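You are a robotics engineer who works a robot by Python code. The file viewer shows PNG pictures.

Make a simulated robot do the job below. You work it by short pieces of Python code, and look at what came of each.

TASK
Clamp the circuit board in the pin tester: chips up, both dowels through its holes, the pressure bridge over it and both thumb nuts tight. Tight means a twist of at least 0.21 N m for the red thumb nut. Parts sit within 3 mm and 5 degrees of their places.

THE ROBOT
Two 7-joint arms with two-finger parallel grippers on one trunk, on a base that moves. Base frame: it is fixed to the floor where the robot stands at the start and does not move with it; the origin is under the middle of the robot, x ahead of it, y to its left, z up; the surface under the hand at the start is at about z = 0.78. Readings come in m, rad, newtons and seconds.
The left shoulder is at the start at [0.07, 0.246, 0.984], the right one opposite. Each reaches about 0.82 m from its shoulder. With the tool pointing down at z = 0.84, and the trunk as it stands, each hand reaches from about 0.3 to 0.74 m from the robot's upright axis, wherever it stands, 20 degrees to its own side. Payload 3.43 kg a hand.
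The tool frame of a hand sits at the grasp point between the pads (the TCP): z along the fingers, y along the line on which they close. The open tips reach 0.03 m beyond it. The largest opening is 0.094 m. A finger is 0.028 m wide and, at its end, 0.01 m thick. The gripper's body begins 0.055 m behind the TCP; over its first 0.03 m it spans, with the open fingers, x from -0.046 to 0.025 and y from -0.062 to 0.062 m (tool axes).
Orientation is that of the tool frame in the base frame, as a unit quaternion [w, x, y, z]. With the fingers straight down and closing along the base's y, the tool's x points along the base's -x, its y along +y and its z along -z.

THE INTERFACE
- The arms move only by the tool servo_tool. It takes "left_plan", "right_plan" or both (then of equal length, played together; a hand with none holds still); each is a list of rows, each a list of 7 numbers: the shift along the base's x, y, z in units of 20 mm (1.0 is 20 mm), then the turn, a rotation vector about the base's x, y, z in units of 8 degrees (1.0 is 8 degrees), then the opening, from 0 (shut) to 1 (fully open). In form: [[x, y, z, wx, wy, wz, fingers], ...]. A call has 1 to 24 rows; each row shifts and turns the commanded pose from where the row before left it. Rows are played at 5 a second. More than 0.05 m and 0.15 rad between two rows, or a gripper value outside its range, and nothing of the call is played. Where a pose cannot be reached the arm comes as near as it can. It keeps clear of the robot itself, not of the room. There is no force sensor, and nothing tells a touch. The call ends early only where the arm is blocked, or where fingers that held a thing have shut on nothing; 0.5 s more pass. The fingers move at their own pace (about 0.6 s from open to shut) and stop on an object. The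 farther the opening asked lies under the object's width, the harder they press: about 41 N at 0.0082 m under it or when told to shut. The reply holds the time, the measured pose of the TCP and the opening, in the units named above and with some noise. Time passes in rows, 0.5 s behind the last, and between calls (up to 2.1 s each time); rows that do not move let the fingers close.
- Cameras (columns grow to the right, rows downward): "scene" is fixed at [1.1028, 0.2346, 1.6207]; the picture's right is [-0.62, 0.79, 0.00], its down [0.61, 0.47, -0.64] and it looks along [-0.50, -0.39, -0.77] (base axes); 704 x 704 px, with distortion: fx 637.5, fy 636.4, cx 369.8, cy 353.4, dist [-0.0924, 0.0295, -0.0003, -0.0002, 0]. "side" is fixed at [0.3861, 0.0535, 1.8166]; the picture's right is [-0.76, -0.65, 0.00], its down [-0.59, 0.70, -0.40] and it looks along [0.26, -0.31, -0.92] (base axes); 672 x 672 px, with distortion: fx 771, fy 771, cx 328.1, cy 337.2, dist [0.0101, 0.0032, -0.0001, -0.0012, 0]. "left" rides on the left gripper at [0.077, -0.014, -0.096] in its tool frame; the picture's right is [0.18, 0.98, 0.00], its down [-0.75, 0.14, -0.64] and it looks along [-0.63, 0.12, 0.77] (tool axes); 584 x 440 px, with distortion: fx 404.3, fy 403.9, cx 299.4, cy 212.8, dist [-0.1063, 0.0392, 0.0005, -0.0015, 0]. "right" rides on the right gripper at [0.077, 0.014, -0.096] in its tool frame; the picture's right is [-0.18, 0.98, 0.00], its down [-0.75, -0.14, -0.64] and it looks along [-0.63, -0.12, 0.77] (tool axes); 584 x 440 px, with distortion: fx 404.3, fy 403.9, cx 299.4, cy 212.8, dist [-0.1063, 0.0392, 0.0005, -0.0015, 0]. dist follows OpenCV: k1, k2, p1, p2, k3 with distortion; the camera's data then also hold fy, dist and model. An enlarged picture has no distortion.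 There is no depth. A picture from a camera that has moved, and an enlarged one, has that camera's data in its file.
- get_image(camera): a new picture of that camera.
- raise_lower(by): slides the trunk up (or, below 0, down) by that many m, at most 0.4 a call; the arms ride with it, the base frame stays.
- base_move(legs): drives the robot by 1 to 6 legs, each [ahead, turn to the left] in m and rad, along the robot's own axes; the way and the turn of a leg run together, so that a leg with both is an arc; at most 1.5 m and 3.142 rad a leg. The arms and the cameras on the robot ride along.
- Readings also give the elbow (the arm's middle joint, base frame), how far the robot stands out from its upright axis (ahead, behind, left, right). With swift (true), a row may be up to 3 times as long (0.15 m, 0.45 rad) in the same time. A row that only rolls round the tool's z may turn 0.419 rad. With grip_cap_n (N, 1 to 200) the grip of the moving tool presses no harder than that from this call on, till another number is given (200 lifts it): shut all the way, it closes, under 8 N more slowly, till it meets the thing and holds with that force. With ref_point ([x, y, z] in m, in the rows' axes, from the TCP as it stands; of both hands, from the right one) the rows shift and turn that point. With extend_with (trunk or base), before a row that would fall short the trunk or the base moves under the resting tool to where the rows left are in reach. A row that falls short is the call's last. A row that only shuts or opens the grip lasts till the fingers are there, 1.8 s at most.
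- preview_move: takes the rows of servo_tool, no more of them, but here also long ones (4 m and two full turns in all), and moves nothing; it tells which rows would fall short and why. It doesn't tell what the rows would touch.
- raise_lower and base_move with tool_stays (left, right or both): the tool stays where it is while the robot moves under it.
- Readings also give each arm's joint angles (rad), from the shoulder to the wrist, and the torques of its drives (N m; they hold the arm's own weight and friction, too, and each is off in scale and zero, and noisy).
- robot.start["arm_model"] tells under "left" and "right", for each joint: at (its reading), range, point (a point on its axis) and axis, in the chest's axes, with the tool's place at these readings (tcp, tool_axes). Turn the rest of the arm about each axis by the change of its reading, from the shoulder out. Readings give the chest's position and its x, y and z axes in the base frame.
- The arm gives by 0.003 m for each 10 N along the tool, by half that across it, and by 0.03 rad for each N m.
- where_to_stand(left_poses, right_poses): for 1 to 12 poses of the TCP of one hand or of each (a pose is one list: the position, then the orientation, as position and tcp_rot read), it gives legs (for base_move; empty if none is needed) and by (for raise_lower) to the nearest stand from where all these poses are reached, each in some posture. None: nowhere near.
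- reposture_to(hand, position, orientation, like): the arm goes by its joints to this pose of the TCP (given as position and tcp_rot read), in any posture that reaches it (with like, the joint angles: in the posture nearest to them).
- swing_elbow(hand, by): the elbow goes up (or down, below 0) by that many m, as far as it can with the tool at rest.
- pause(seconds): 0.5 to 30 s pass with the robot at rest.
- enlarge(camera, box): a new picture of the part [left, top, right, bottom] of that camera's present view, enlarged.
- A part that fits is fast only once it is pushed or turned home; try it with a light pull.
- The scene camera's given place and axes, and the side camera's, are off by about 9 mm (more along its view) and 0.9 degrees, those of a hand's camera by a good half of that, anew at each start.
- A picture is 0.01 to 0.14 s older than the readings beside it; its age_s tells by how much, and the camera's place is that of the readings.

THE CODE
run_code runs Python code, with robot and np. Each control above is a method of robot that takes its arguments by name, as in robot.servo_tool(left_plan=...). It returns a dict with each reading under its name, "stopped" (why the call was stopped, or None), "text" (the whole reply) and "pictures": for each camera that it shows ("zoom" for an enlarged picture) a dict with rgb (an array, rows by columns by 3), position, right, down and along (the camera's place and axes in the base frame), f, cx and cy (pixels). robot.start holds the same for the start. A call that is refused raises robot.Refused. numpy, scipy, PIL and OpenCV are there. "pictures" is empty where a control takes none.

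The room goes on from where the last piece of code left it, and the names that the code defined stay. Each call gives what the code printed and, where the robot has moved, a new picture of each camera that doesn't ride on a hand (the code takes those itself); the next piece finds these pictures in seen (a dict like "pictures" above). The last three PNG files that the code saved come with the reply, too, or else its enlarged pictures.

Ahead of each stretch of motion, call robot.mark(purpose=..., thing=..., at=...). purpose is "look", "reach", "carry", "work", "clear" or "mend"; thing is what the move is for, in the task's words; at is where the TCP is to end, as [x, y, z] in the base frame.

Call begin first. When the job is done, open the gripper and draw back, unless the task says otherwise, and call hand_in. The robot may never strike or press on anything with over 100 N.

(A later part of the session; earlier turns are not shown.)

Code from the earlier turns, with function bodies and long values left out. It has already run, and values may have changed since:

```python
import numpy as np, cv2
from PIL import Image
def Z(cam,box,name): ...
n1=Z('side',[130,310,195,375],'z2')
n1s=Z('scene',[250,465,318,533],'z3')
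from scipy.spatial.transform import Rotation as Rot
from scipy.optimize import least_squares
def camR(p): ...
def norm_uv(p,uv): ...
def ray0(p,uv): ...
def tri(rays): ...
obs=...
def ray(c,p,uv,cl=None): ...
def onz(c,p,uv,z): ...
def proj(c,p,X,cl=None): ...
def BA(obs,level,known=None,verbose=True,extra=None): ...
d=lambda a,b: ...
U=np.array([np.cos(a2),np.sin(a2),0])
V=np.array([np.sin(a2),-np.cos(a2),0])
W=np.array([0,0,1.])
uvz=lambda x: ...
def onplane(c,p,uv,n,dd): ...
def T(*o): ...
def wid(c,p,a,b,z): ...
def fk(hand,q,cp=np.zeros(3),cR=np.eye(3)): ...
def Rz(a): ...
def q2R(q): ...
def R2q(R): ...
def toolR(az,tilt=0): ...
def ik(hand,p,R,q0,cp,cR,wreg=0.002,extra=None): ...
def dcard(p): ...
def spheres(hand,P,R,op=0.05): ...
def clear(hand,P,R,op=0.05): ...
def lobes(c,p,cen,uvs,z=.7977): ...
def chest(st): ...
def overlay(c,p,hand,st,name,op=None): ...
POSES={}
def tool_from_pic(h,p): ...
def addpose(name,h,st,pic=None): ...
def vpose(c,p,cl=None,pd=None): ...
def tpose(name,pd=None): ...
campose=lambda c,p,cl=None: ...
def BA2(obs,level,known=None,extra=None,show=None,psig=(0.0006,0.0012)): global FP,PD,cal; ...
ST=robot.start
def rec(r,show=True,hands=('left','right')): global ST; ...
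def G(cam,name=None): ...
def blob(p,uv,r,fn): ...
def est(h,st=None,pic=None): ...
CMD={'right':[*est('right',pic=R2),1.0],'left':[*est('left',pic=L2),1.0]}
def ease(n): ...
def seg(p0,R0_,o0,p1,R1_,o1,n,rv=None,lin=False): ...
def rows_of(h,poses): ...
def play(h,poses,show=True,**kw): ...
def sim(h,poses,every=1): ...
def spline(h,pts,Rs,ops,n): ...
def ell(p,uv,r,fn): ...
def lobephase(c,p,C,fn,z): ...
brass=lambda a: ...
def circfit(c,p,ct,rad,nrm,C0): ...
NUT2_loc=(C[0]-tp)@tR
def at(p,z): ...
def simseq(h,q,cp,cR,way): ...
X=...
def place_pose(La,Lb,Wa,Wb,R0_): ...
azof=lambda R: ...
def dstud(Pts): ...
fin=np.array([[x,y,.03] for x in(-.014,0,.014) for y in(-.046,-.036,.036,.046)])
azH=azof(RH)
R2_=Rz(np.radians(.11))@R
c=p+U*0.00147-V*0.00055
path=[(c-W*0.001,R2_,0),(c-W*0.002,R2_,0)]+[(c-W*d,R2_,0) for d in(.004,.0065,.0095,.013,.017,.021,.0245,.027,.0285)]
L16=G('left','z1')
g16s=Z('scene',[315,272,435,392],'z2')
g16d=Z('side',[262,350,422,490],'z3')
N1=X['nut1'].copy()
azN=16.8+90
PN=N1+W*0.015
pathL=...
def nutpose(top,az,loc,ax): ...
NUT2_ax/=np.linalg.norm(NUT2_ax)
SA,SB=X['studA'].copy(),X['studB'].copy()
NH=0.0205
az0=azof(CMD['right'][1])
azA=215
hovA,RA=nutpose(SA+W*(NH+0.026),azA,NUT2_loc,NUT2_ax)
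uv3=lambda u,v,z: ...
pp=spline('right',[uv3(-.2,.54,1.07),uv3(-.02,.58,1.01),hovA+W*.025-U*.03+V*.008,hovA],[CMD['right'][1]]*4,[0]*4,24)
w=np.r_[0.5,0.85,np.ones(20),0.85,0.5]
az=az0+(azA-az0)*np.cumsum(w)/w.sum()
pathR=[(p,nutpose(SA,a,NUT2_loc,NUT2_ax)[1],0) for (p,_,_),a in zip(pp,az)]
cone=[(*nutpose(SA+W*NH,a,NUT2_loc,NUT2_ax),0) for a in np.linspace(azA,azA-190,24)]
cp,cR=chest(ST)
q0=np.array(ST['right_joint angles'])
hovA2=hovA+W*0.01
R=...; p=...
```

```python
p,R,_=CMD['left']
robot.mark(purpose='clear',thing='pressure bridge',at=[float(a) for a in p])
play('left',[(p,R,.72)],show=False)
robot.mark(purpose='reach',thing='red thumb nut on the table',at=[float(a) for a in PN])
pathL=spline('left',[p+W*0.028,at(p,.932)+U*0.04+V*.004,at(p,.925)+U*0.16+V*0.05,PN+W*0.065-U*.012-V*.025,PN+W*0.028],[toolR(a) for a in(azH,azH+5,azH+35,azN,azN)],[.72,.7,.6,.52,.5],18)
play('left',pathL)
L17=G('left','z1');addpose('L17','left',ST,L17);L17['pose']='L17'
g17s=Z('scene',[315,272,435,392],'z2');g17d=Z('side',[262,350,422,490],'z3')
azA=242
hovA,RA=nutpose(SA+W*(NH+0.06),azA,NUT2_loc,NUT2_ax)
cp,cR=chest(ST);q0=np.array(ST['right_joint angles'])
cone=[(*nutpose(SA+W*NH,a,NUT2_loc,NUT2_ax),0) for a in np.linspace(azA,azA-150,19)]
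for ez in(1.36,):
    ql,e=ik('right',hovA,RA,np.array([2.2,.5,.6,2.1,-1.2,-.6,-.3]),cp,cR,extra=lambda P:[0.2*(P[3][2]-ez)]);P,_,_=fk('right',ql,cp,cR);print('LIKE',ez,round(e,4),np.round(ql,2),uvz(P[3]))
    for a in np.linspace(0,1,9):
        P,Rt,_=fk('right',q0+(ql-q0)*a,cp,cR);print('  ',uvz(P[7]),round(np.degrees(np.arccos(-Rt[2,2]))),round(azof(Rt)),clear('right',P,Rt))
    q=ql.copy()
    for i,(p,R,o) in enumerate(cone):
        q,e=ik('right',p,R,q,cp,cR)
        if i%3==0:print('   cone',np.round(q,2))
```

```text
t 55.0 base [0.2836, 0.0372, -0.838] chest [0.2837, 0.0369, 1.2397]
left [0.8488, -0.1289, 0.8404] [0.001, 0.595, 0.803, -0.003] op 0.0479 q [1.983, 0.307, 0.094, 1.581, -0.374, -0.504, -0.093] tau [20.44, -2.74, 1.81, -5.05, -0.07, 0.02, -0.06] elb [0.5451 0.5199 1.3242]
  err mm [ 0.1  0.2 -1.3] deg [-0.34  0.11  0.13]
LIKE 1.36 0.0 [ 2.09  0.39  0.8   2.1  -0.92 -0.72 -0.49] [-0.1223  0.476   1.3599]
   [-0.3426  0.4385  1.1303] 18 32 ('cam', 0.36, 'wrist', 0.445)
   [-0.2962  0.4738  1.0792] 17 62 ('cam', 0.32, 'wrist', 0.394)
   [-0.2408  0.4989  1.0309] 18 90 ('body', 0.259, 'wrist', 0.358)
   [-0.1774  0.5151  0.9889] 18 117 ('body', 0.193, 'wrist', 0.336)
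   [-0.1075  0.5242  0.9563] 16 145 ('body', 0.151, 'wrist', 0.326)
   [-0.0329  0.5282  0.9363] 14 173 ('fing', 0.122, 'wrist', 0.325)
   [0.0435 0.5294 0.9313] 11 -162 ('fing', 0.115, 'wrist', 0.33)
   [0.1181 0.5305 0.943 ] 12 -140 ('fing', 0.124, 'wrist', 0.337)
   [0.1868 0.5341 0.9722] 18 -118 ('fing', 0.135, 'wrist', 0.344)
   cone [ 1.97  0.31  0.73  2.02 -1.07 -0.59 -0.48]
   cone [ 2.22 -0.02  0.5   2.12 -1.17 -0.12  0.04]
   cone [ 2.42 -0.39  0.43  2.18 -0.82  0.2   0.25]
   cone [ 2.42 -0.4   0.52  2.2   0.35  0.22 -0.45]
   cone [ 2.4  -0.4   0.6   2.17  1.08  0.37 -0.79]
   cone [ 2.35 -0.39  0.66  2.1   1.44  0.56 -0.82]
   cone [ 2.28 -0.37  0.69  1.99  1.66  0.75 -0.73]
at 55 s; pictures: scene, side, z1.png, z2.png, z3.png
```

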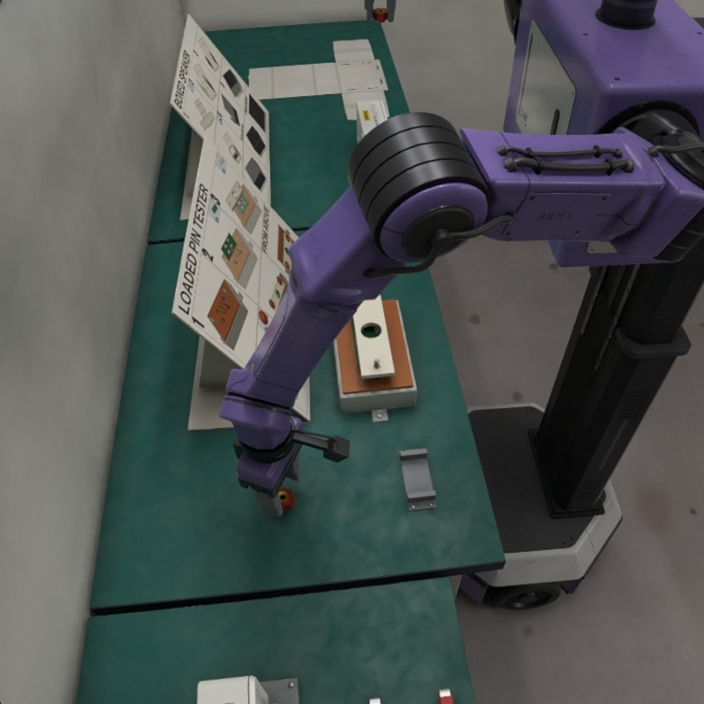

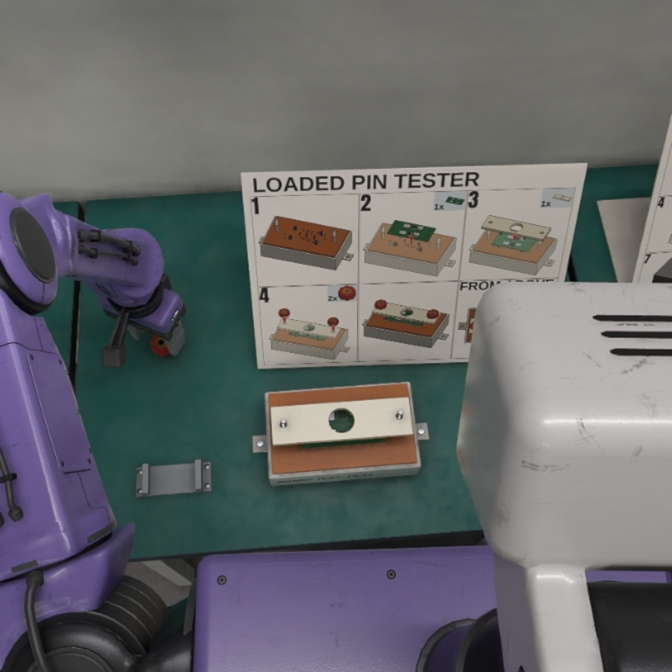

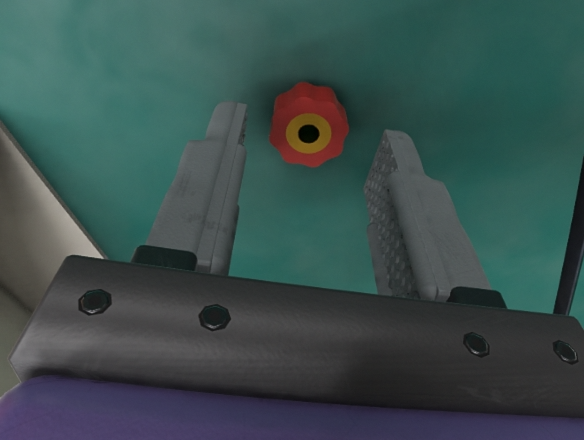

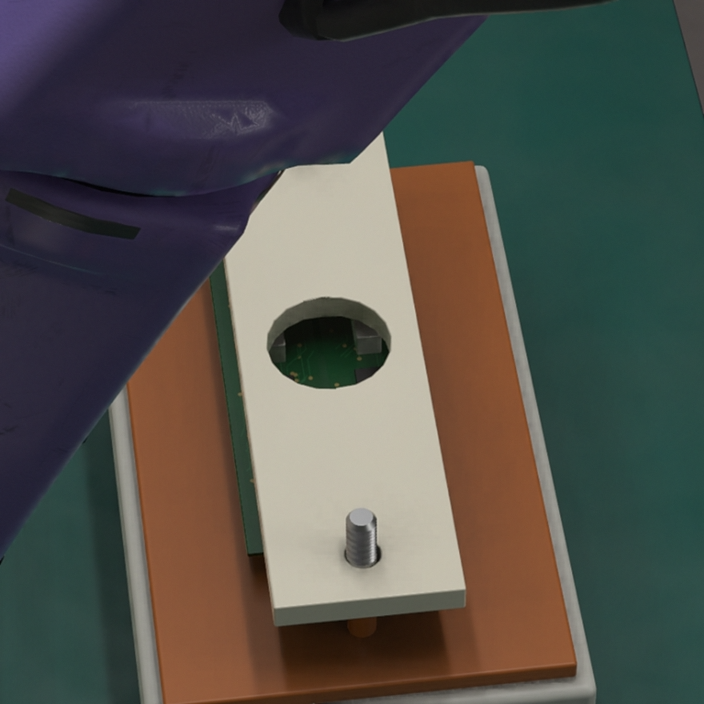

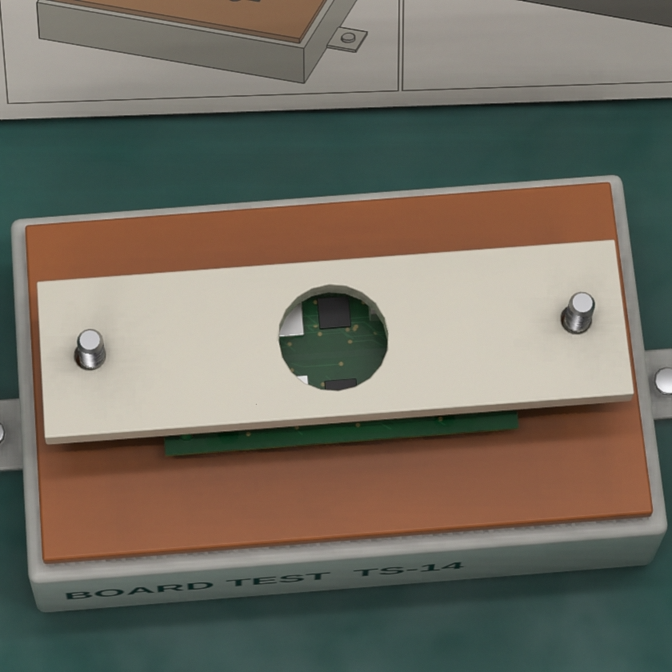

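```python
l17a=Z('left',[240,70,380,175],'z1');l17a['pose']='L17'
c,s,ct=ell(l17a,proj('left',l17a,N1),115,brass);C,e=circfit('left',l17a,ct,0.009,W,N1);tp,tR=tpose('L17')
print(c,s,C,e,'in tool',(C-tp)@tR,'at known z',(onz('left',l17a,proj('left',l17a,C),N1[2])-tp)@tR)
loc=((C-tp)@tR+(onz('left',l17a,proj('left',l17a,C),N1[2])-tp)@tR)/2
p,R,_=CMD['left'];tgt=p+R@np.array([loc[0],loc[1],loc[2]-0.0155]);print(tgt-PN);assert np.linalg.norm(tgt-PN)<0.004
play('left',seg(p,R,.5,tgt,R,.46,5)+[(tgt,R,.46),(tgt,R,0.0)],grip_cap_n=30)
L18=G('left','z2');addpose('L18','left',ST,L18);L18['pose']='L18'
NBOX_L=[220,85,400,221]
l18a=Z('left',NBOX_L,'z3');l18a['pose']='L18'
c,s,ct=ell(l18a,proj('left',l18a,N1),115,brass);C,e=circfit('left',l18a,ct,0.009,W,N1);tp,tR=tpose('L18')
print(c,s,C,e,'in tool',(C-tp)@tR,'at known z',(onz('left',l18a,proj('left',l18a,C),N1[2])-tp)@tR)
```

```text
(284.6095962524414, 269.2816390991211) (167.02865600585938, 188.4530029296875) [ 0.8474 -0.1295  0.8005] 3.663942826804839e-05 in tool [ 0.0001 -0.0004  0.0412] at known z [-0.0004 -0.0002  0.0422]
[-0.0002 -0.0002  0.0018]
t 57.0 base [0.2836, 0.0372, -0.838] chest [0.2833, 0.037, 1.2397]
left [0.8482, -0.1306, 0.8155] [0.001, 0.596, 0.803, -0.001] op 0.0304 q [1.897, 0.297, 0.106, 1.518, -0.377, -0.478, -0.103] tau [20.56, -1.65, 2.07, -5.29, 0.01, -0.06, -0.02] elb [0.5392 0.5286 1.3011]
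  err mm [-0.2 -0.6 -0.7] deg [-0.16 -0.02  0.03]
(292.3235397338867, 278.0576629638672) (140.03985595703125, 169.14984130859375) [ 0.8464 -0.1296  0.802 ] 3.990957774713487e-05 in tool [ 0.001  -0.0003  0.0143] at known z [-0.0007  0.0001  0.0168]
at 57 s; pictures: scene, side, z1.png, z2.png, z3.png
```

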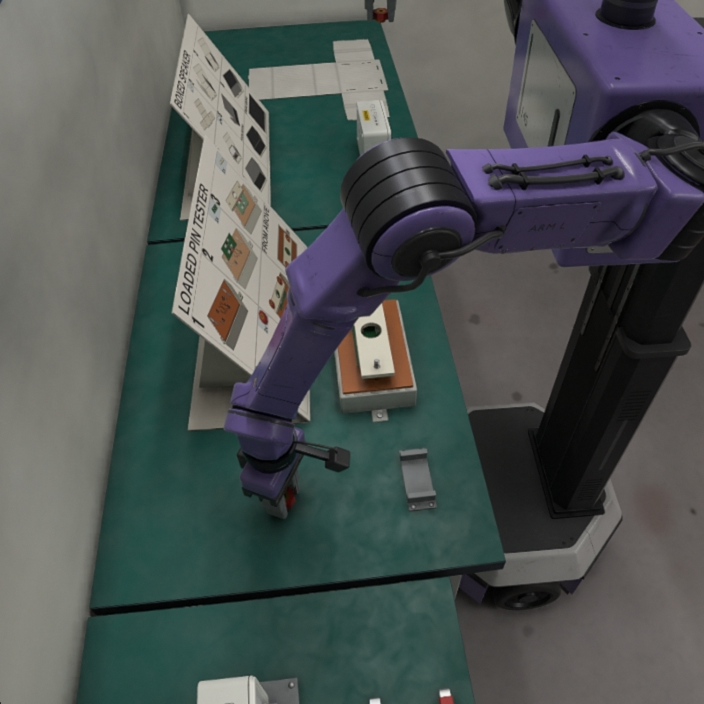

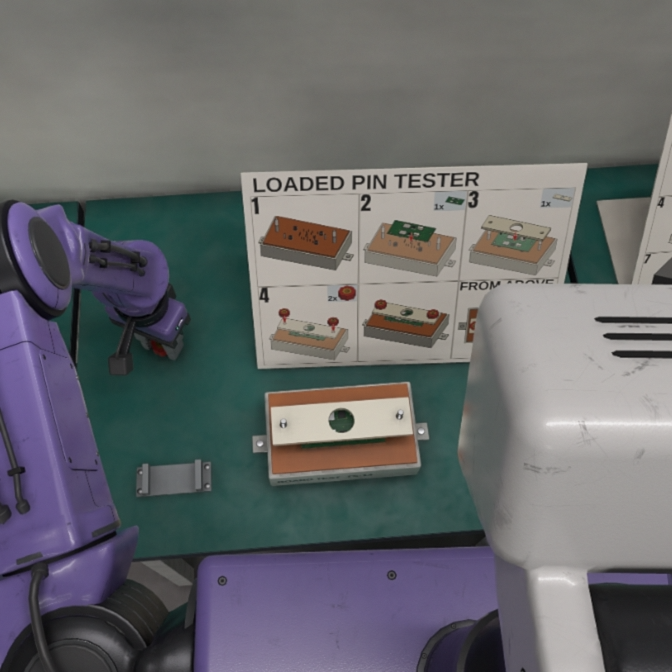

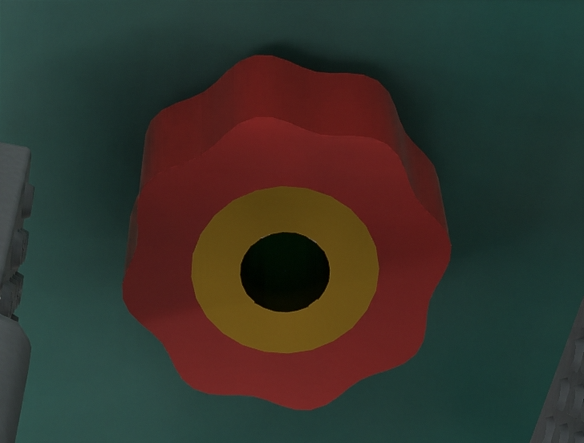

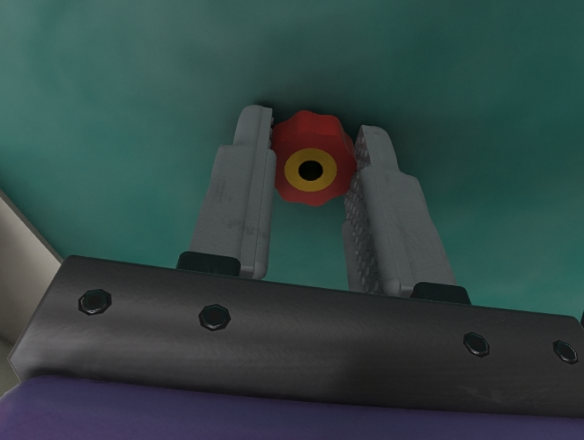

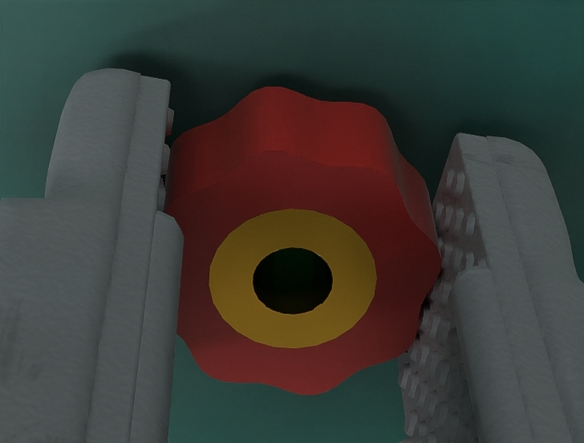

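```python
NUT1_loc=np.array([0,0,0.0157])
azS=215.;RS=toolR(azS)
hovB=SB+W*(NH+0.006+NUT1_loc[2]+0.0012)+U*0.0006
p,R,_=CMD['left']
pp=spline('left',[p+W*0.03,at(p,.895)-V*.055-U*.02,hovB+W*.018+U*.07+V*.035,hovB+W*.012+U*.004,hovB],[R]*5,[0]*5,18)
w=np.r_[0,0.5,np.ones(13),0.7,0.3,0];az=azN+(azS-azN)*np.cumsum(w)/w.sum()
path=[(p,toolR(a),0) for (p,_,_),a in zip(pp,az)]
st=[(hovB,toolR(a),0) for a in np.r_[np.linspace(azS,azS-315,14),np.linspace(azS-315,azS,14)]]
sim('left',path+st,3)
nb=np.array([[.017*np.cos(a),.026*np.sin(a),.0365] for a in np.arange(12)*np.pi/6]+[[0,0,.0365]]);print(np.round([dstud(p+nb@R.T) for p,R,o in path],3),np.abs(rows_of('left',path)).max(0))
pv=robot.preview_move(left_plan=rows_of('left',path+st[2:14:3]+[st[13]]))['text'];print(pv);assert pv.startswith('every')
robot.mark(purpose='carry',thing='red thumb nut',at=[float(a) for a in hovB-W*.008])
play('left',path)
L19=G('left','z1');addpose('L19','left',ST,L19);L19['pose']='L19'
SBOX_B=[341,322,411,392];DBOX_B=[250,380,320,450]
g19s=Z('scene',SBOX_B,'z2');g19d=Z('side',DBOX_B,'z3')
```

```text
0 [0.5144 0.6866 0.827 ] 0.0 [ 1.93  0.3   0.1   1.54 -0.37 -0.5  -0.1 ] elb [0.542 0.526 1.311] ('body', 0.083, 'wrist', 0.209)
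3 [0.5127 0.677  0.8637] 0.0 [ 2.07  0.25  0.03  1.66 -0.24 -0.48  0.14] elb [0.53  0.516 1.348] ('body', 0.087, 'wrist', 0.219)
6 [0.4918 0.629  0.8973] 0.0 [ 2.25  0.13 -0.03  1.93 -0.07 -0.37  0.41] elb [0.498 0.497 1.396] ('body', 0.098, 'wrist', 0.267)
9 [0.4484 0.5919 0.9285] 0.0 [ 2.39 -0.03  0.01  2.11  0.15 -0.33  0.71] elb [0.451 0.471 1.432] ('body', 0.112, 'wrist', 0.304)
12 [0.4    0.5565 0.938 ] 0.0 [ 2.48 -0.19  0.12  2.23  0.39 -0.28  1.03] elb [0.404 0.447 1.445] ('fing', 0.126, 'wrist', 0.339)
15 [0.3536 0.5325 0.9338] 0.0 [ 2.52 -0.34  0.25  2.25  0.62 -0.27  1.34] elb [0.36  0.429 1.443] ('fing', 0.143, 'wrist', 0.363)
18 [0.3445 0.5312 0.9202] 0.0 [ 2.47 -0.37  0.26  2.22  0.64 -0.24  1.37] elb [0.352 0.436 1.432] ('fing', 0.138, 'wrist', 0.365)
21 [0.3445 0.5312 0.9202] 0.0 [ 2.44 -0.25  0.29  2.22  0.02 -0.21  0.64] elb [0.383 0.451 1.434] ('fing', 0.135, 'wrist', 0.365)
24 [0.3445 0.5312 0.9202] 0.0 [ 2.4  -0.12  0.33  2.22 -0.59 -0.26 -0.05] elb [0.417 0.465 1.431] ('fing', 0.135, 'wrist', 0.364)
27 [0.3445 0.5312 0.9202] 0.0 [ 2.31  0.09  0.41  2.22 -1.08 -0.45 -0.86] elb [0.476 0.485 1.415] ('fing', 0.133, 'cam', 0.344)
30 [0.3445 0.5312 0.9202] 0.0 [ 2.2   0.32  0.52  2.22 -1.26 -0.7  -1.94] elb [0.536 0.497 1.384] ('cam', 0.12, 'cam', 0.312)
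33 [0.3445 0.5312 0.9202] 0.0 [ 2.21  0.3   0.51  2.22 -1.25 -0.69 -1.95] elb [0.533 0.497 1.386] ('cam', 0.12, 'cam', 0.312)
36 [0.3445 0.5312 0.9202] 0.0 [ 2.34  0.02  0.38  2.22 -0.97 -0.38 -0.96] elb [0.456 0.479 1.422] ('fing', 0.133, 'cam', 0.344)
39 [0.3445 0.5312 0.9202] 0.0 [ 2.41 -0.17  0.31  2.22 -0.39 -0.23 -0.24] elb [0.404 0.46  1.433] ('fing', 0.135, 'wrist', 0.364)
42 [0.3445 0.5312 0.9202] 0.0 [ 2.45 -0.28  0.28  2.22  0.22 -0.21  0.46] elb [0.373 0.446 1.434] ('fing', 0.135, 'wrist', 0.365)
45 [0.3445 0.5312 0.9202] 0.0 [ 2.48 -0.4   0.25  2.22  0.78 -0.27  1.26] elb [0.343 0.431 1.431] ('fing', 0.138, 'wrist', 0.365)
[0.202 0.202 0.202 0.196 0.183 0.167 0.152 0.136 0.118 0.099 0.082 0.066 0.048 0.031 0.022 0.021 0.018 0.007] [1.0445 0.4296 0.6237 0.     0.     0.9328 0.    ]
every row is in reach
t 61.8 base [0.2836, 0.0372, -0.838] chest [0.284, 0.0382, 1.2387]
left [0.6164, -0.1398, 0.9202] [0.002, -0.301, 0.954, 0.001] op 0.0307 q [2.421, -0.185, 0.318, 2.224, -0.354, -0.229, 2.272] tau [13.73, 2.09, 1.08, -3.55, 0.04, 0.16, 0.01] elb [0.3987 0.4564 1.4342]
  err mm [-1.3 -0.5 -0.1] deg [ 0.18 -0.18  0.02]
at 62 s; pictures: scene, side, z1.png, z2.png, z3.png
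```

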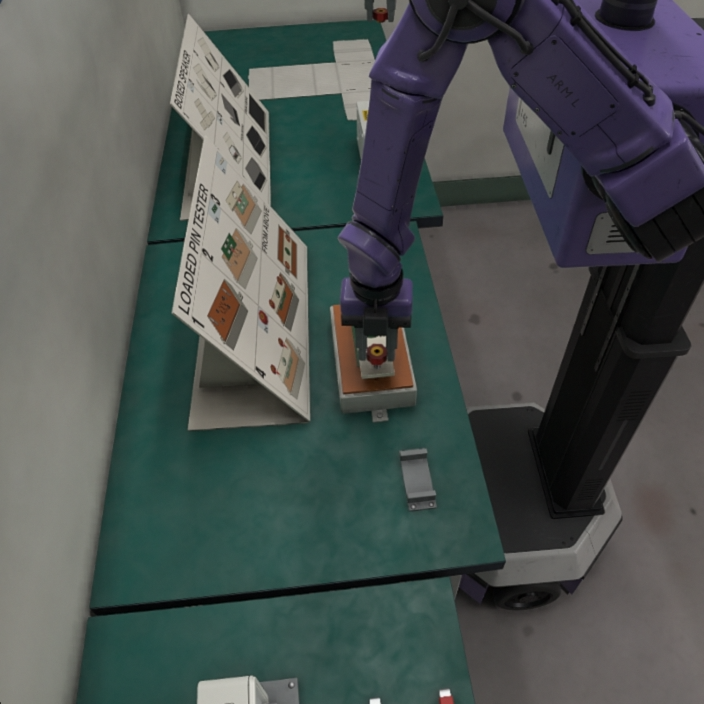

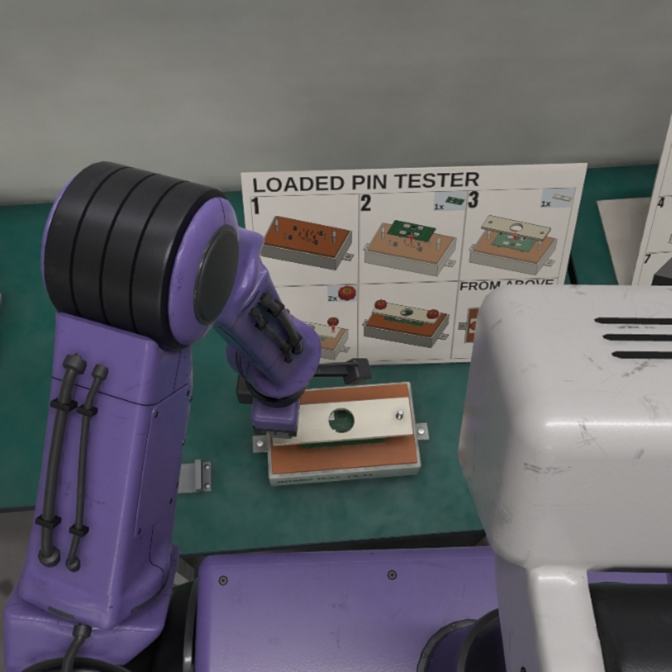

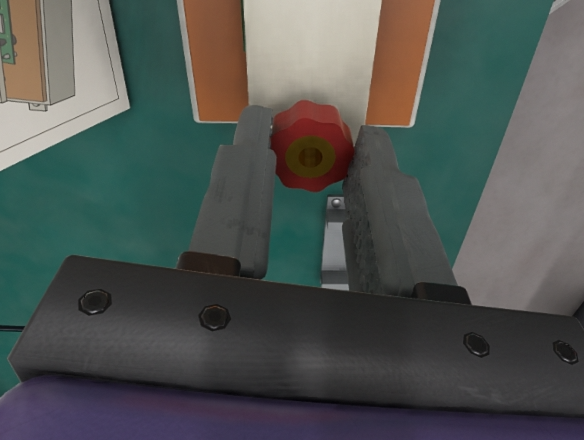

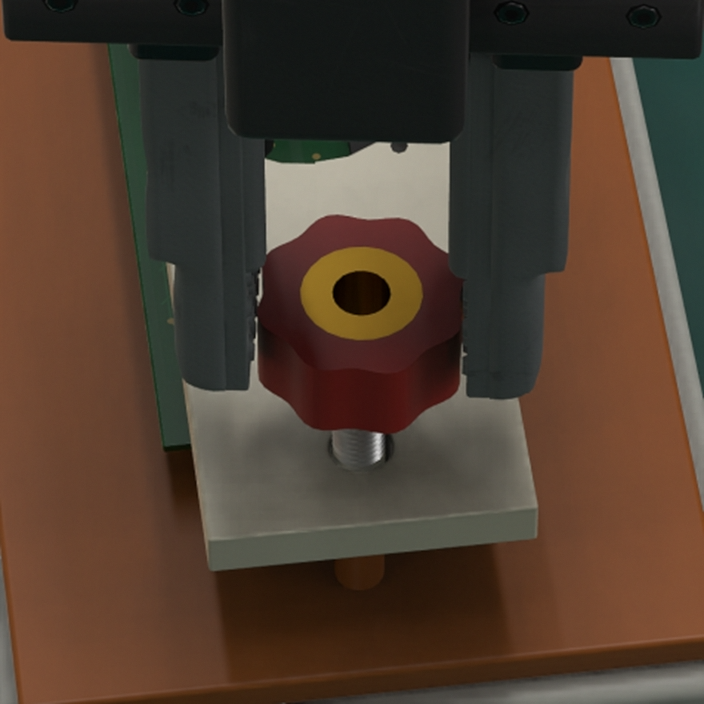

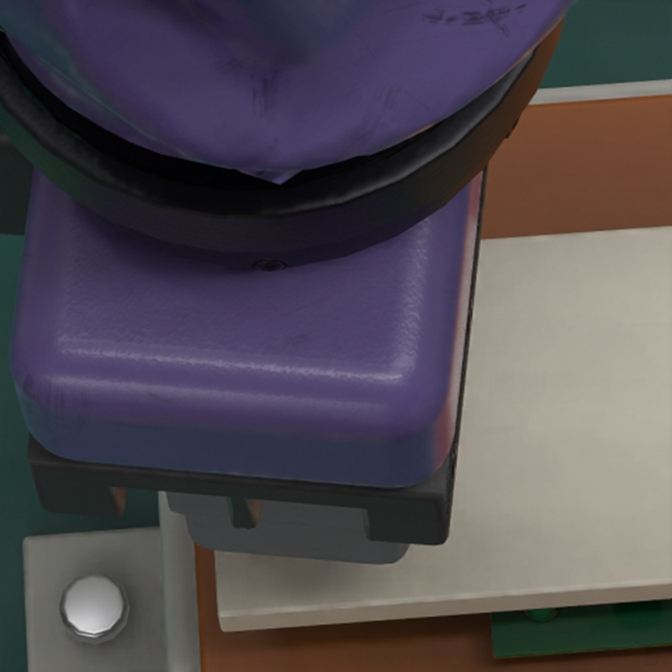

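```python
l19a=Z('left',NBOX_L,'z1');l19a['pose']='L19'
l19b=Z('left',[170,0,450,211],'z2');l19b['pose']='L19'
R19=G('right','z3')
c,s,cts=ell(g19s,(362,293),90,lambda a:(a[...,1]>a[...,2]*1.7)&(a[...,1]>80));print(c,s)
tp,tR=tpose('L19')
x,e=T(('scene',g19s,c),('left',L19,(310,156.5)));print(uvz(x-SB)*1000,e,'in tool',(x-tp)@tR*1000)
```

```text
(360.56380462646484, 292.54502868652344) (91.09696197509766, 119.12469482421875)
[-1.5872 -0.2974 18.9632] [np.float64(0.00031667934007074267), np.float64(0.00031667934007068255)] in tool [ 0.1917  0.2081 24.648 ]
at 62 s; pictures: z1.png, z2.png, z3.png
```

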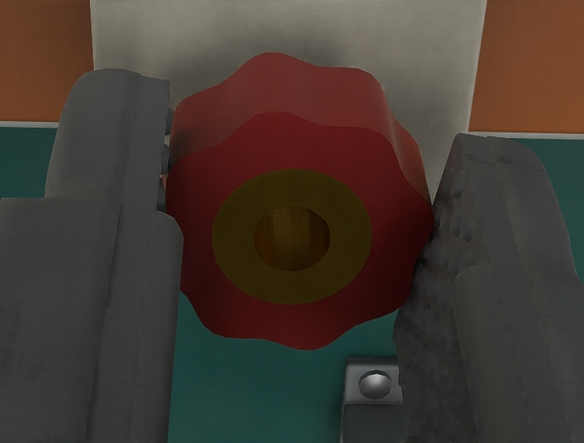

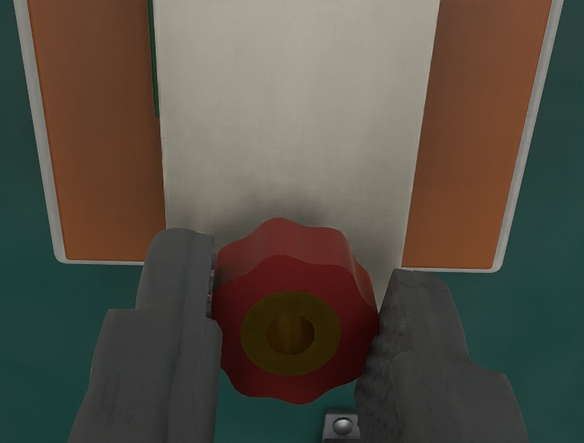

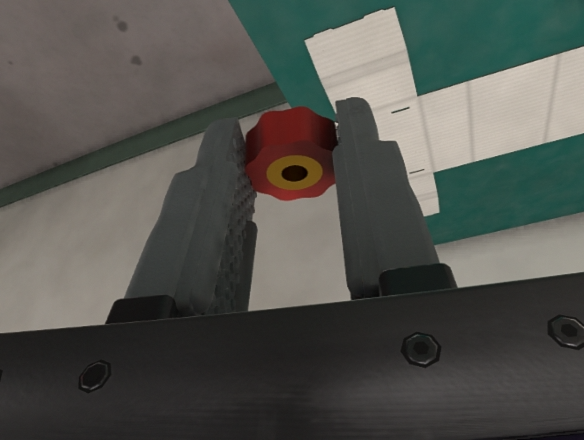

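```python
from scipy.ndimage import map_coordinates
NB=dict(rb=0.00905,rh=0.0043,r0=0.01525,am=0.00077,hb=0.0144)
def nutcurves(v,nb=None):
    nb=nb or NB;C=v[:3];Rn=Rot.from_rotvec([v[3],v[4],0]).as_matrix()@Rz(v[5]);out=[]
    for r0,am,h,n in((nb['rb'],0,0,48),(nb['rh'],0,0,24),(nb['r0'],nb['am'],0,128),(nb['r0'],nb['am'],-nb['hb'],128)):
        t=np.arange(n)*2*np.pi/n
        f=lambda t:np.c_[(r0+am*np.cos(8*t))*np.cos(t),(r0+am*np.cos(8*t))*np.sin(t),np.full(len(t),h)]@Rn.T+C
        out.append((f(t),f(t+0.01),np.full(n,h<0),np.c_[np.cos(t),np.sin(t),0*t]@Rn.T))
    return [np.concatenate(a) for a in zip(*out)]
def hidden(Pw,o,tp,tR,op):
    A=(Pw-tp)@tR;B=(o-tp)@tR;D=B-A;hid=np.zeros(len(A),bool);y=op/2-0.001
    for lo,hi in(([-.0155,y,-.06],[.0155,y+.016,.031]),([-.0155,-y-.016,-.06],[.0155,-y,.031]),([-.026,-.05,-.11],[.026,.05,-.054]),([-.047,-.017,-.1],[0,.017,-.052])):
        t0=(np.array(lo)-A)/D;t1=(np.array(hi)-A)/D;tn=np.minimum(t0,t1).max(1);tf=np.maximum(t0,t1).min(1)
        hid|=(tf>np.maximum(tn,0))&(tn<1)
    return hid
def fitnut(views,v0,hand=None,tilt=True,draw=None,ks=(10,6,4,3,3),freeh=False):
    v=np.r_[v0,NB['hb']].astype(float);ims=[cv2.GaussianBlur(np.sqrt(p['rgb'].astype(float)),(0,0),0.8) for c,p in views]
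    nbv=lambda v:{**NB,'hb':v[6]}
    for k in ks:
        P,P2,bot,rad=nutcurves(v,nbv(v));M=[]
        for (c,p),im in zip(views,ims):
            o,_=vpose(c,p);uv=proj(c,p,P);tg=proj(c,p,P2)-uv;n=np.c_[-tg[:,1],tg[:,0]];n/=np.linalg.norm(n,axis=1)[:,None]
            d=o-P;d[:,2]=0;d/=np.linalg.norm(d,axis=1)[:,None]
            ok=(~bot|((rad*d).sum(1)>0.35))&(uv>k+2).all(1)&(uv[:,0]<im.shape[1]-k-2)&(uv[:,1]<im.shape[0]-k-2)
            if hand: ok&=~hidden(P,o,*hand)
            s=np.arange(-k,k+.01,.25);xy=uv[:,None]+n[:,None]*s[None,:,None]
            pr=np.stack([map_coordinates(im[...,j],[xy[...,1],xy[...,0]],order=3 if k<=3 else 1,mode='nearest') for j in range(3)],-1)
            g=np.linalg.norm(pr[:,4:]-pr[:,:-4],axis=2);j=g.argmax(1);ok&=(g.max(1)>0.12)&(j>0)&(j<g.shape[1]-1)
            M.append((np.where(ok)[0],(uv+n*s[2:-2][j][:,None])[ok],n[ok]))
        def f(w):
            P=nutcurves(w,nbv(w))[0]
            return np.concatenate([((proj(c,p,P[i])-t)*n).sum(1) for (c,p),(i,t,n) in zip(views,M) if len(i)]+[w[3:5]*(1 if tilt else 1e5),[(w[6]-NB['hb'])*(1 if freeh else 1e7)]])
        sol=least_squares(f,v,loss='cauchy',f_scale=max(.5,k/5),x_scale=[1e-3]*3+[.05]*3+[1e-3]);v=sol.x
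    if draw:
        tiles=[]
        for (c,p),(i,t,n) in zip(views,M):
            im=p['rgb'].copy()
            for u in proj(c,p,nutcurves(v,nbv(v))[0][i]): im[int(round(u[1])),int(round(u[0]))]=(0,255,255)
            tiles.append(np.pad(im,((0,704-im.shape[0]),(0,0),(0,0))))
        Image.fromarray(np.hstack(tiles)).save(draw+'.png')
    return v,[len(m[0]) for m in M],round(float(np.median(np.abs(sol.fun))),2)
def axis_uv(v): return np.round(np.degrees(uvz(Rot.from_rotvec([v[3],v[4],0]).as_matrix()[:,2])[:2]),2)
for nm,vs in(('l17',[('left',l17a)]),('l18',[('left',l18a)]),('fixed',[('scene',n1s),('side',n1)])):
    v,n,e=fitnut(vs,np.r_[N1,0,0,np.radians(-5.7)],tilt=False,freeh=True,hand=(*tpose('L18'),.0307) if nm=='l18' else None);print(nm,v[:3],np.degrees(v[5]),'hb',v[6],n,e)
obs['cfB'].append(('left',l19b,(64,258)));obs['cnB'].append(('left',l19b,(494.5,268)))
print(proj('left',l19b,X['cfB']),proj('left',l19b,X['cnB']))
v,n,e=fitnut([('scene',g19s),('left',l19a)],np.r_[x,0,0,np.radians(215+22.5)],hand=(tp,tR,.0307),draw='z1')
print(uvz(v[:3]-SB)*1000,axis_uv(v),np.degrees(v[5]),n,e,(v[:3]-tp)@tR)
```

```text
l17 [ 0.8477 -0.1299  0.7997] -6.74525041183928 hb 0.014108527668912043 [239] 0.25
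l18 [ 0.8469 -0.1304  0.8008] -6.859503877038499 hb 0.01416780531028186 [194] 0.24
fixed [ 0.8483 -0.1297  0.7995] -6.718263200639106 hb 0.014251930374921748 [248, 248] 0.25
[ 69.7581 261.4415] [491.9979 270.0839]
[-1.4042 -0.1005 19.2455] [-0.12 -0.6 ] 236.16084756184858 [128, 197] 0.28 [-0.      0.      0.0244]
at 62 s; pictures: z1.png
```

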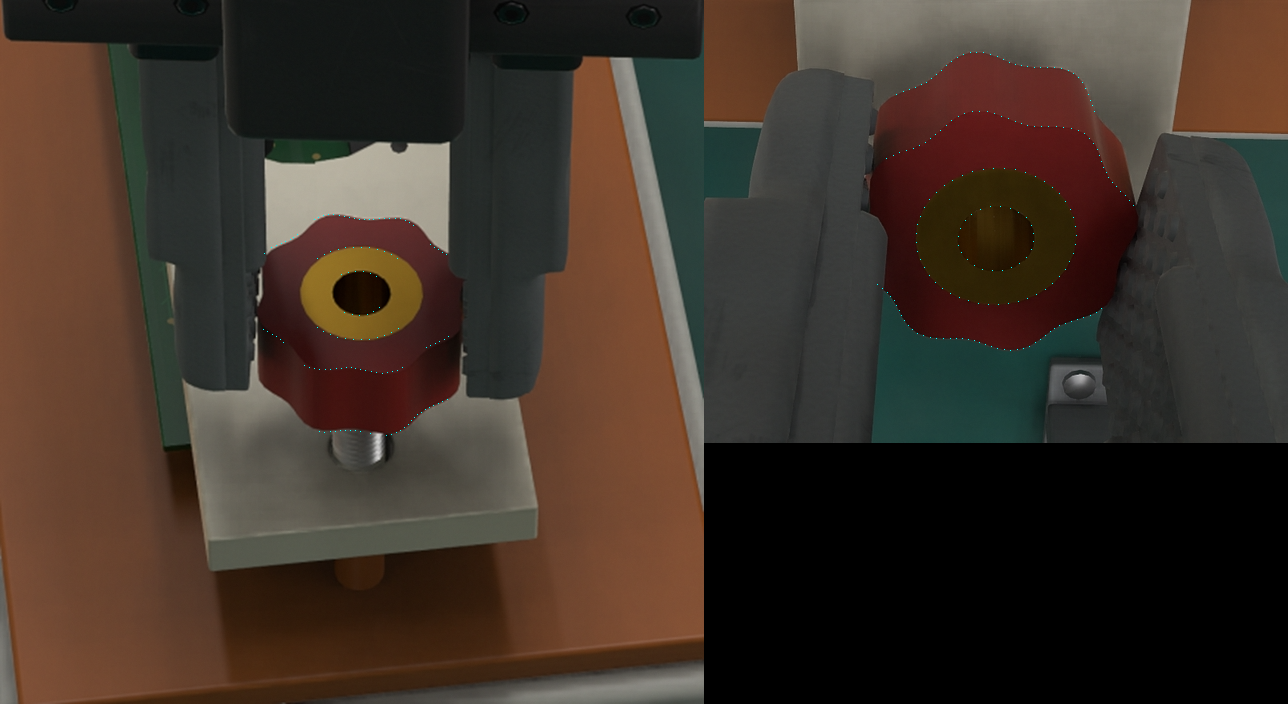

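```python
NB['hb']=0.0142
def crop(p,box,s=4):
    a=p['rgb'][box[1]:box[3],box[0]:box[2]];return cv2.resize(a,None,fx=s,fy=s,interpolation=cv2.INTER_CUBIC)
Image.fromarray(np.hstack([crop(l19b,[30,220,110,290],6),crop(l19b,[450,220,530,290],6)])).save('z1.png')
g=g19d['rgb'].copy();g=(255*(g/255.)**0.5).astype(np.uint8)
for pt in [(.014,.0253,.03),(-.014,.0253,.03),(.014,.0253,.015),(-.014,.0253,.015),(.0235,.047,-.055),(-.0235,.047,-.055),(.0235,.047,-.072),(-.0235,.047,-.072)]:
    u=proj('side',g19d,tp+tR@np.array(pt));print(pt,u);cv2.circle(g,(int(u[0]),int(u[1])),2,(255,0,0),-1)
Image.fromarray(cv2.resize(g[400:640,0:520],None,fx=2,fy=2)).save('z2.png')
def edgepts(c,p,A,B,k=8,n=30,mask=None):
    "strongest edge near the projected line A-B"
    P=np.linspace(A,B,n);uv=proj(c,p,P);t=uv[-1]-uv[0];nn=np.array([-t[1],t[0]])/np.linalg.norm(t)
    im=cv2.GaussianBlur(np.sqrt(p['rgb'].astype(float)),(0,0),0.8)
    ok=(uv>k+2).all(1)&(uv[:,0]<im.shape[1]-k-2)&(uv[:,1]<im.shape[0]-k-2)
    if mask is not None: ok&=mask(P,uv)
    s=np.arange(-k,k+.01,.25);xy=uv[:,None]+nn[None,None]*s[None,:,None]
    pr=np.stack([map_coordinates(im[...,j],[xy[...,1],xy[...,0]],order=3,mode='nearest') for j in range(3)],-1)
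    gg=np.linalg.norm(pr[:,4:]-pr[:,:-4],axis=2);j=gg.argmax(1)
    return P[ok],(uv+nn*s[2:-2][j][:,None])[ok]
zo=X['cfA'][2];zb=0.8622
for nm,c,p in(('side',"side",g17d),('scene','scene',g17s),('left','left',l19b)):
    mk=(lambda P,uv:(uv[:,0]<125)|(uv[:,0]>450)) if c=='left' else None
    for e,a,b,ax in(('endB','cfB','cnB',U),('far','cfB','cfA',V),('near','cnB','cnA',V)):
        B_=X[b] if e=='endB' else X[a]+(X[b]-X[a])*0.3
        P,uv=edgepts(c,p,X[a],B_,mask=mk);d=np.array([onz(c,p,u,zo) for u in uv])-P;print(nm,e,len(P),np.round(np.median(d@ax)*1000,2))
```

```text
(0.014, 0.0253, 0.03) [412.62  556.824]
(-0.014, 0.0253, 0.03) [197.523  537.7772]
(0.014, 0.0253, 0.015) [408.9317 523.6496]
(-0.014, 0.0253, 0.015) [190.7107 504.3515]
(0.0235, 0.047, -0.055) [450.687  537.9773]
(-0.0235, 0.047, -0.055) [ 53.8615 502.8696]
(0.0235, 0.047, -0.072) [446.7666 496.1424]
(-0.0235, 0.047, -0.072) [ 42.7364 460.4564]
side endB 30 0.38
side far 30 2.55
side near 30 -1.52
scene endB 21 -0.01
scene far 27 0.53
scene near 30 -0.12
left endB 7 0.51
left far 30 0.92
left near 30 0.28
at 62 s; pictures: z1.png, z2.png
```

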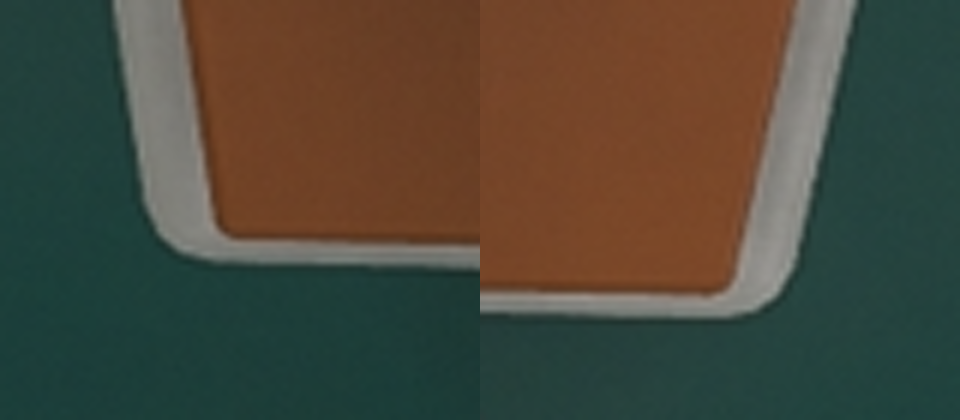

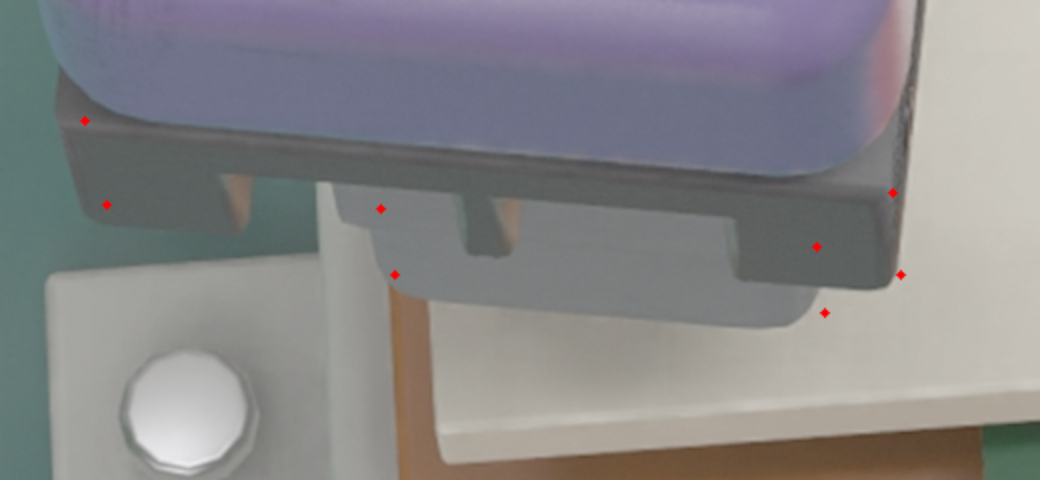

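```python
obs['cfB'].pop();obs['cnB'].pop()
NBOX_R=[214,75,394,215];SBOX_A=[330,250,400,320]
cnt=[20]
def measure(h,S,vguess,draw='z1',scene=True,tilt=True):
    cnt[0]+=1;nm=h[0].upper()+str(cnt[0])
    a=robot.enlarge(camera=h,box=NBOX_L if h=='left' else NBOX_R)['pictures']['zoom'];addpose(nm,h,ST,a)
    POSES[nm]=(h,est(h,pic=a)[0],POSES[nm][2]);a['pose']=nm;tp,tR=tpose(nm);hd=(tp,tR,ST[h+'_opening'])
    g=robot.enlarge(camera='scene',box=SBOX_B if S is SB else SBOX_A)['pictures']['zoom']
    v,n,e=fitnut([('scene',g),(h,a)] if scene else [(h,a)],vguess,hand=hd,draw=draw,ks=(14,10,6,4,3,3),tilt=tilt)
    print(nm,'nut-stud uvz',np.round(uvz(v[:3]-S)*1000,2),'tilt',axis_uv(v),'phase',round(np.degrees(v[5]),1),'rel',round((np.degrees(v[5])-azof(tR))%45,1),n,e,'in tool',np.round((v[:3]-tp)@tR*1000,2))
    vh,n,e=fitnut([(h,a)],v,hand=hd,ks=(5,3,3),tilt=False);o,_=vpose(h,a);print('   hand only: in tool',np.round((vh[:3]-tp)@tR*1000,2),'px',np.round(proj(h,a,vh[:3]),1),n,e)
    out=dict(v=v,a=a,g=g,loc=(vh[:3]-tp)@tR,px=proj(h,a,vh[:3]),tp=tp,tR=tR,vh=vh)
    if scene:
        try:
            vs,n,e=fitnut([('scene',g)],v,hand=hd,ks=(5,3,3),tilt=False);o,_=vpose('scene',g);d=vs[:3]-o
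            t=((S-o)[:2]@d[:2])/(d[:2]@d[:2]);out['onaxis']=uvz(o+d*t-S);print('   scene, on axis:',np.round(out['onaxis']*1000,2),n,e)
        except Exception as ex: print('   scene fit failed',ex)
    return out
vB=v.copy()
p,R,_=CMD['left'];c=p+U*0.0009+V*0.0003
robot.mark(purpose='work',thing='red thumb nut on the near stud',at=[float(a) for a in c-W*.003])
play('left',[(c,R,0),(c-W*.001,R,0),(c-W*.002,R,0),(c-W*.003,R,0)])
m=measure('left',SB,np.r_[SB+W*0.0175,0,0,vB[5]])
```

```text
t 62.7 base [0.2836, 0.0372, -0.838] chest [0.2842, 0.0385, 1.2386]
left [0.6179, -0.1368, 0.9166] [0.001, -0.301, 0.954, 0.0] op 0.0307 q [2.41, -0.183, 0.311, 2.222, -0.36, -0.22, 2.265] tau [14.61, 2.05, 0.43, -2.89, 0.01, 0.11, 0.02] elb [0.4003 0.4599 1.4316]
  err mm [-0.8  1.3 -0.4] deg [ 0.03 -0.11  0.02]
L21 nut-stud uvz [ 1.   -0.75 17.12] tilt [ 0.61 -1.03] phase 236.1 rel 21.1 [124, 197] 0.49 in tool [ 0.57 -0.16 23.34]
Traceback (most recent call last):
  File "code52", line 24, in <module>
    m=measure('left',SB,np.r_[SB+W*0.0175,0,0,vB[5]])
  File "code52", line 12, in measure
    vh,n,e=fitnut([(h,a)],v,hand=hd,ks=(5,3,3),tilt=False);o,_=vpose(h,a);print('   hand only: in tool',np.round((vh[:3]-tp)@tR*1000,2),'px',np.round(proj(h,a,vh[:3]),1),n,e)
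           ~~~~~~^^^^^^^^^^^^^^^^^^^^^^^^^^^^^^^^^^^^^^^^^
  File "code50", line 34, in fitnut
    sol=least_squares(f,v,loss='cauchy',f_scale=max(.5,k/5),x_scale=[1e-3]*3+[.05]*3+[1e-3]);v=sol.x
ValueError: Inconsistent shapes between `x_scale` and `x0`.
at 63 s; pictures: scene, side, z1.png
```

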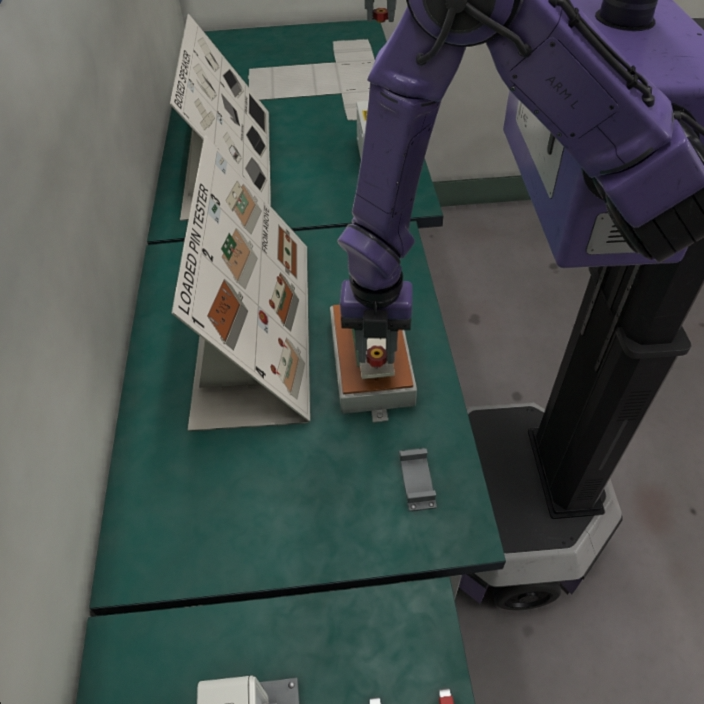

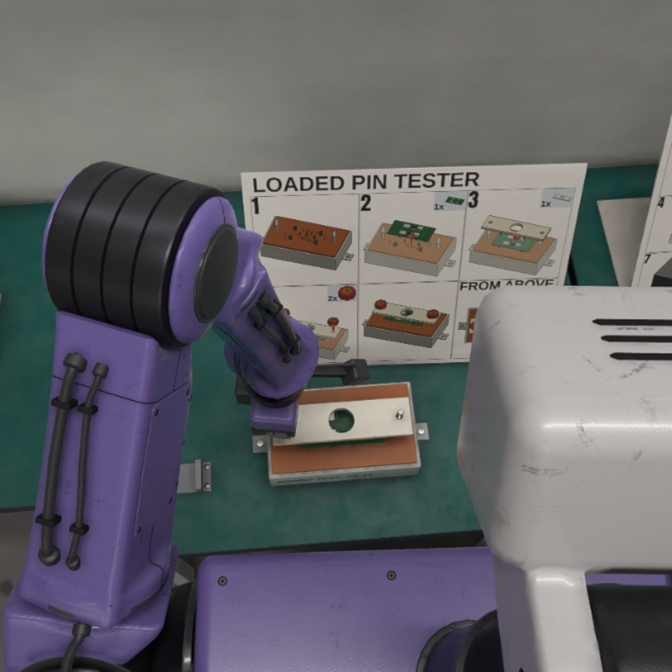

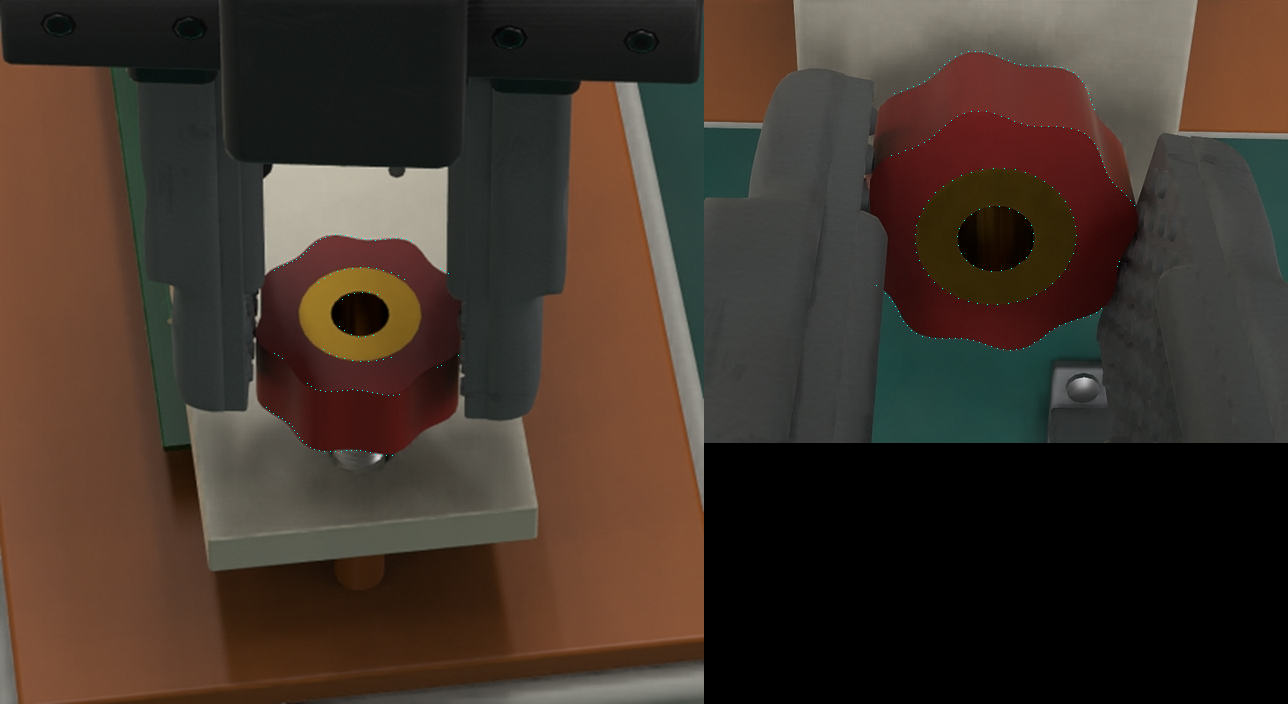

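```python
_fitnut=fitnut
def fitnut(views,v0,**k): return _fitnut(views,np.array(v0[:6]),**k)
m=measure('left',SB,np.r_[SB+W*0.0165,0,0,vB[5]],draw=None)
p,R,_=CMD['left']
play('left',[(p-W*.001,R,0),(p-W*.002,R,0)])
m2=measure('left',SB,np.r_[SB+W*(m['onaxis'][2]-.001),0,0,vB[5]])
```

```text
L22 nut-stud uvz [ 1.   -0.75 17.11] tilt [ 0.59 -1.01] phase 236.2 rel 21.2 [124, 196] 0.51 in tool [ 0.57 -0.16 23.35]
   hand only: in tool [ 0.16 -0.03 24.06] px [291.6 238.6] [196] 0.22
   scene, on axis: [ 0.03 -0.25 16.1 ] [209] 0.24
t 63.5 base [0.2836, 0.0372, -0.838] chest [0.2841, 0.0384, 1.2386]
left [0.6181, -0.1371, 0.914] [0.001, -0.301, 0.954, -0.001] op 0.0307 q [2.403, -0.19, 0.309, 2.217, -0.36, -0.213, 2.264] tau [14.35, 1.71, 0.09, -3.17, -0.05, 0.1, -0.06] elb [0.3976 0.4607 1.4299]
  err mm [-0.7  0.7 -0.8] deg [-0.07 -0.14  0.02]
L23 nut-stud uvz [ 0.43 -0.02 15.16] tilt [ 0.58 -1.07] phase 236.0 rel 21.0 [205, 180] 0.73 in tool [ 0.86 -0.36 22.78]
   hand only: in tool [ 0.18 -0.03 24.03] px [291.6 238.6] [195] 0.24
   scene, on axis: [-0.01  0.08 14.61] [209] 0.24
at 63 s; pictures: scene, side, z1.png
```

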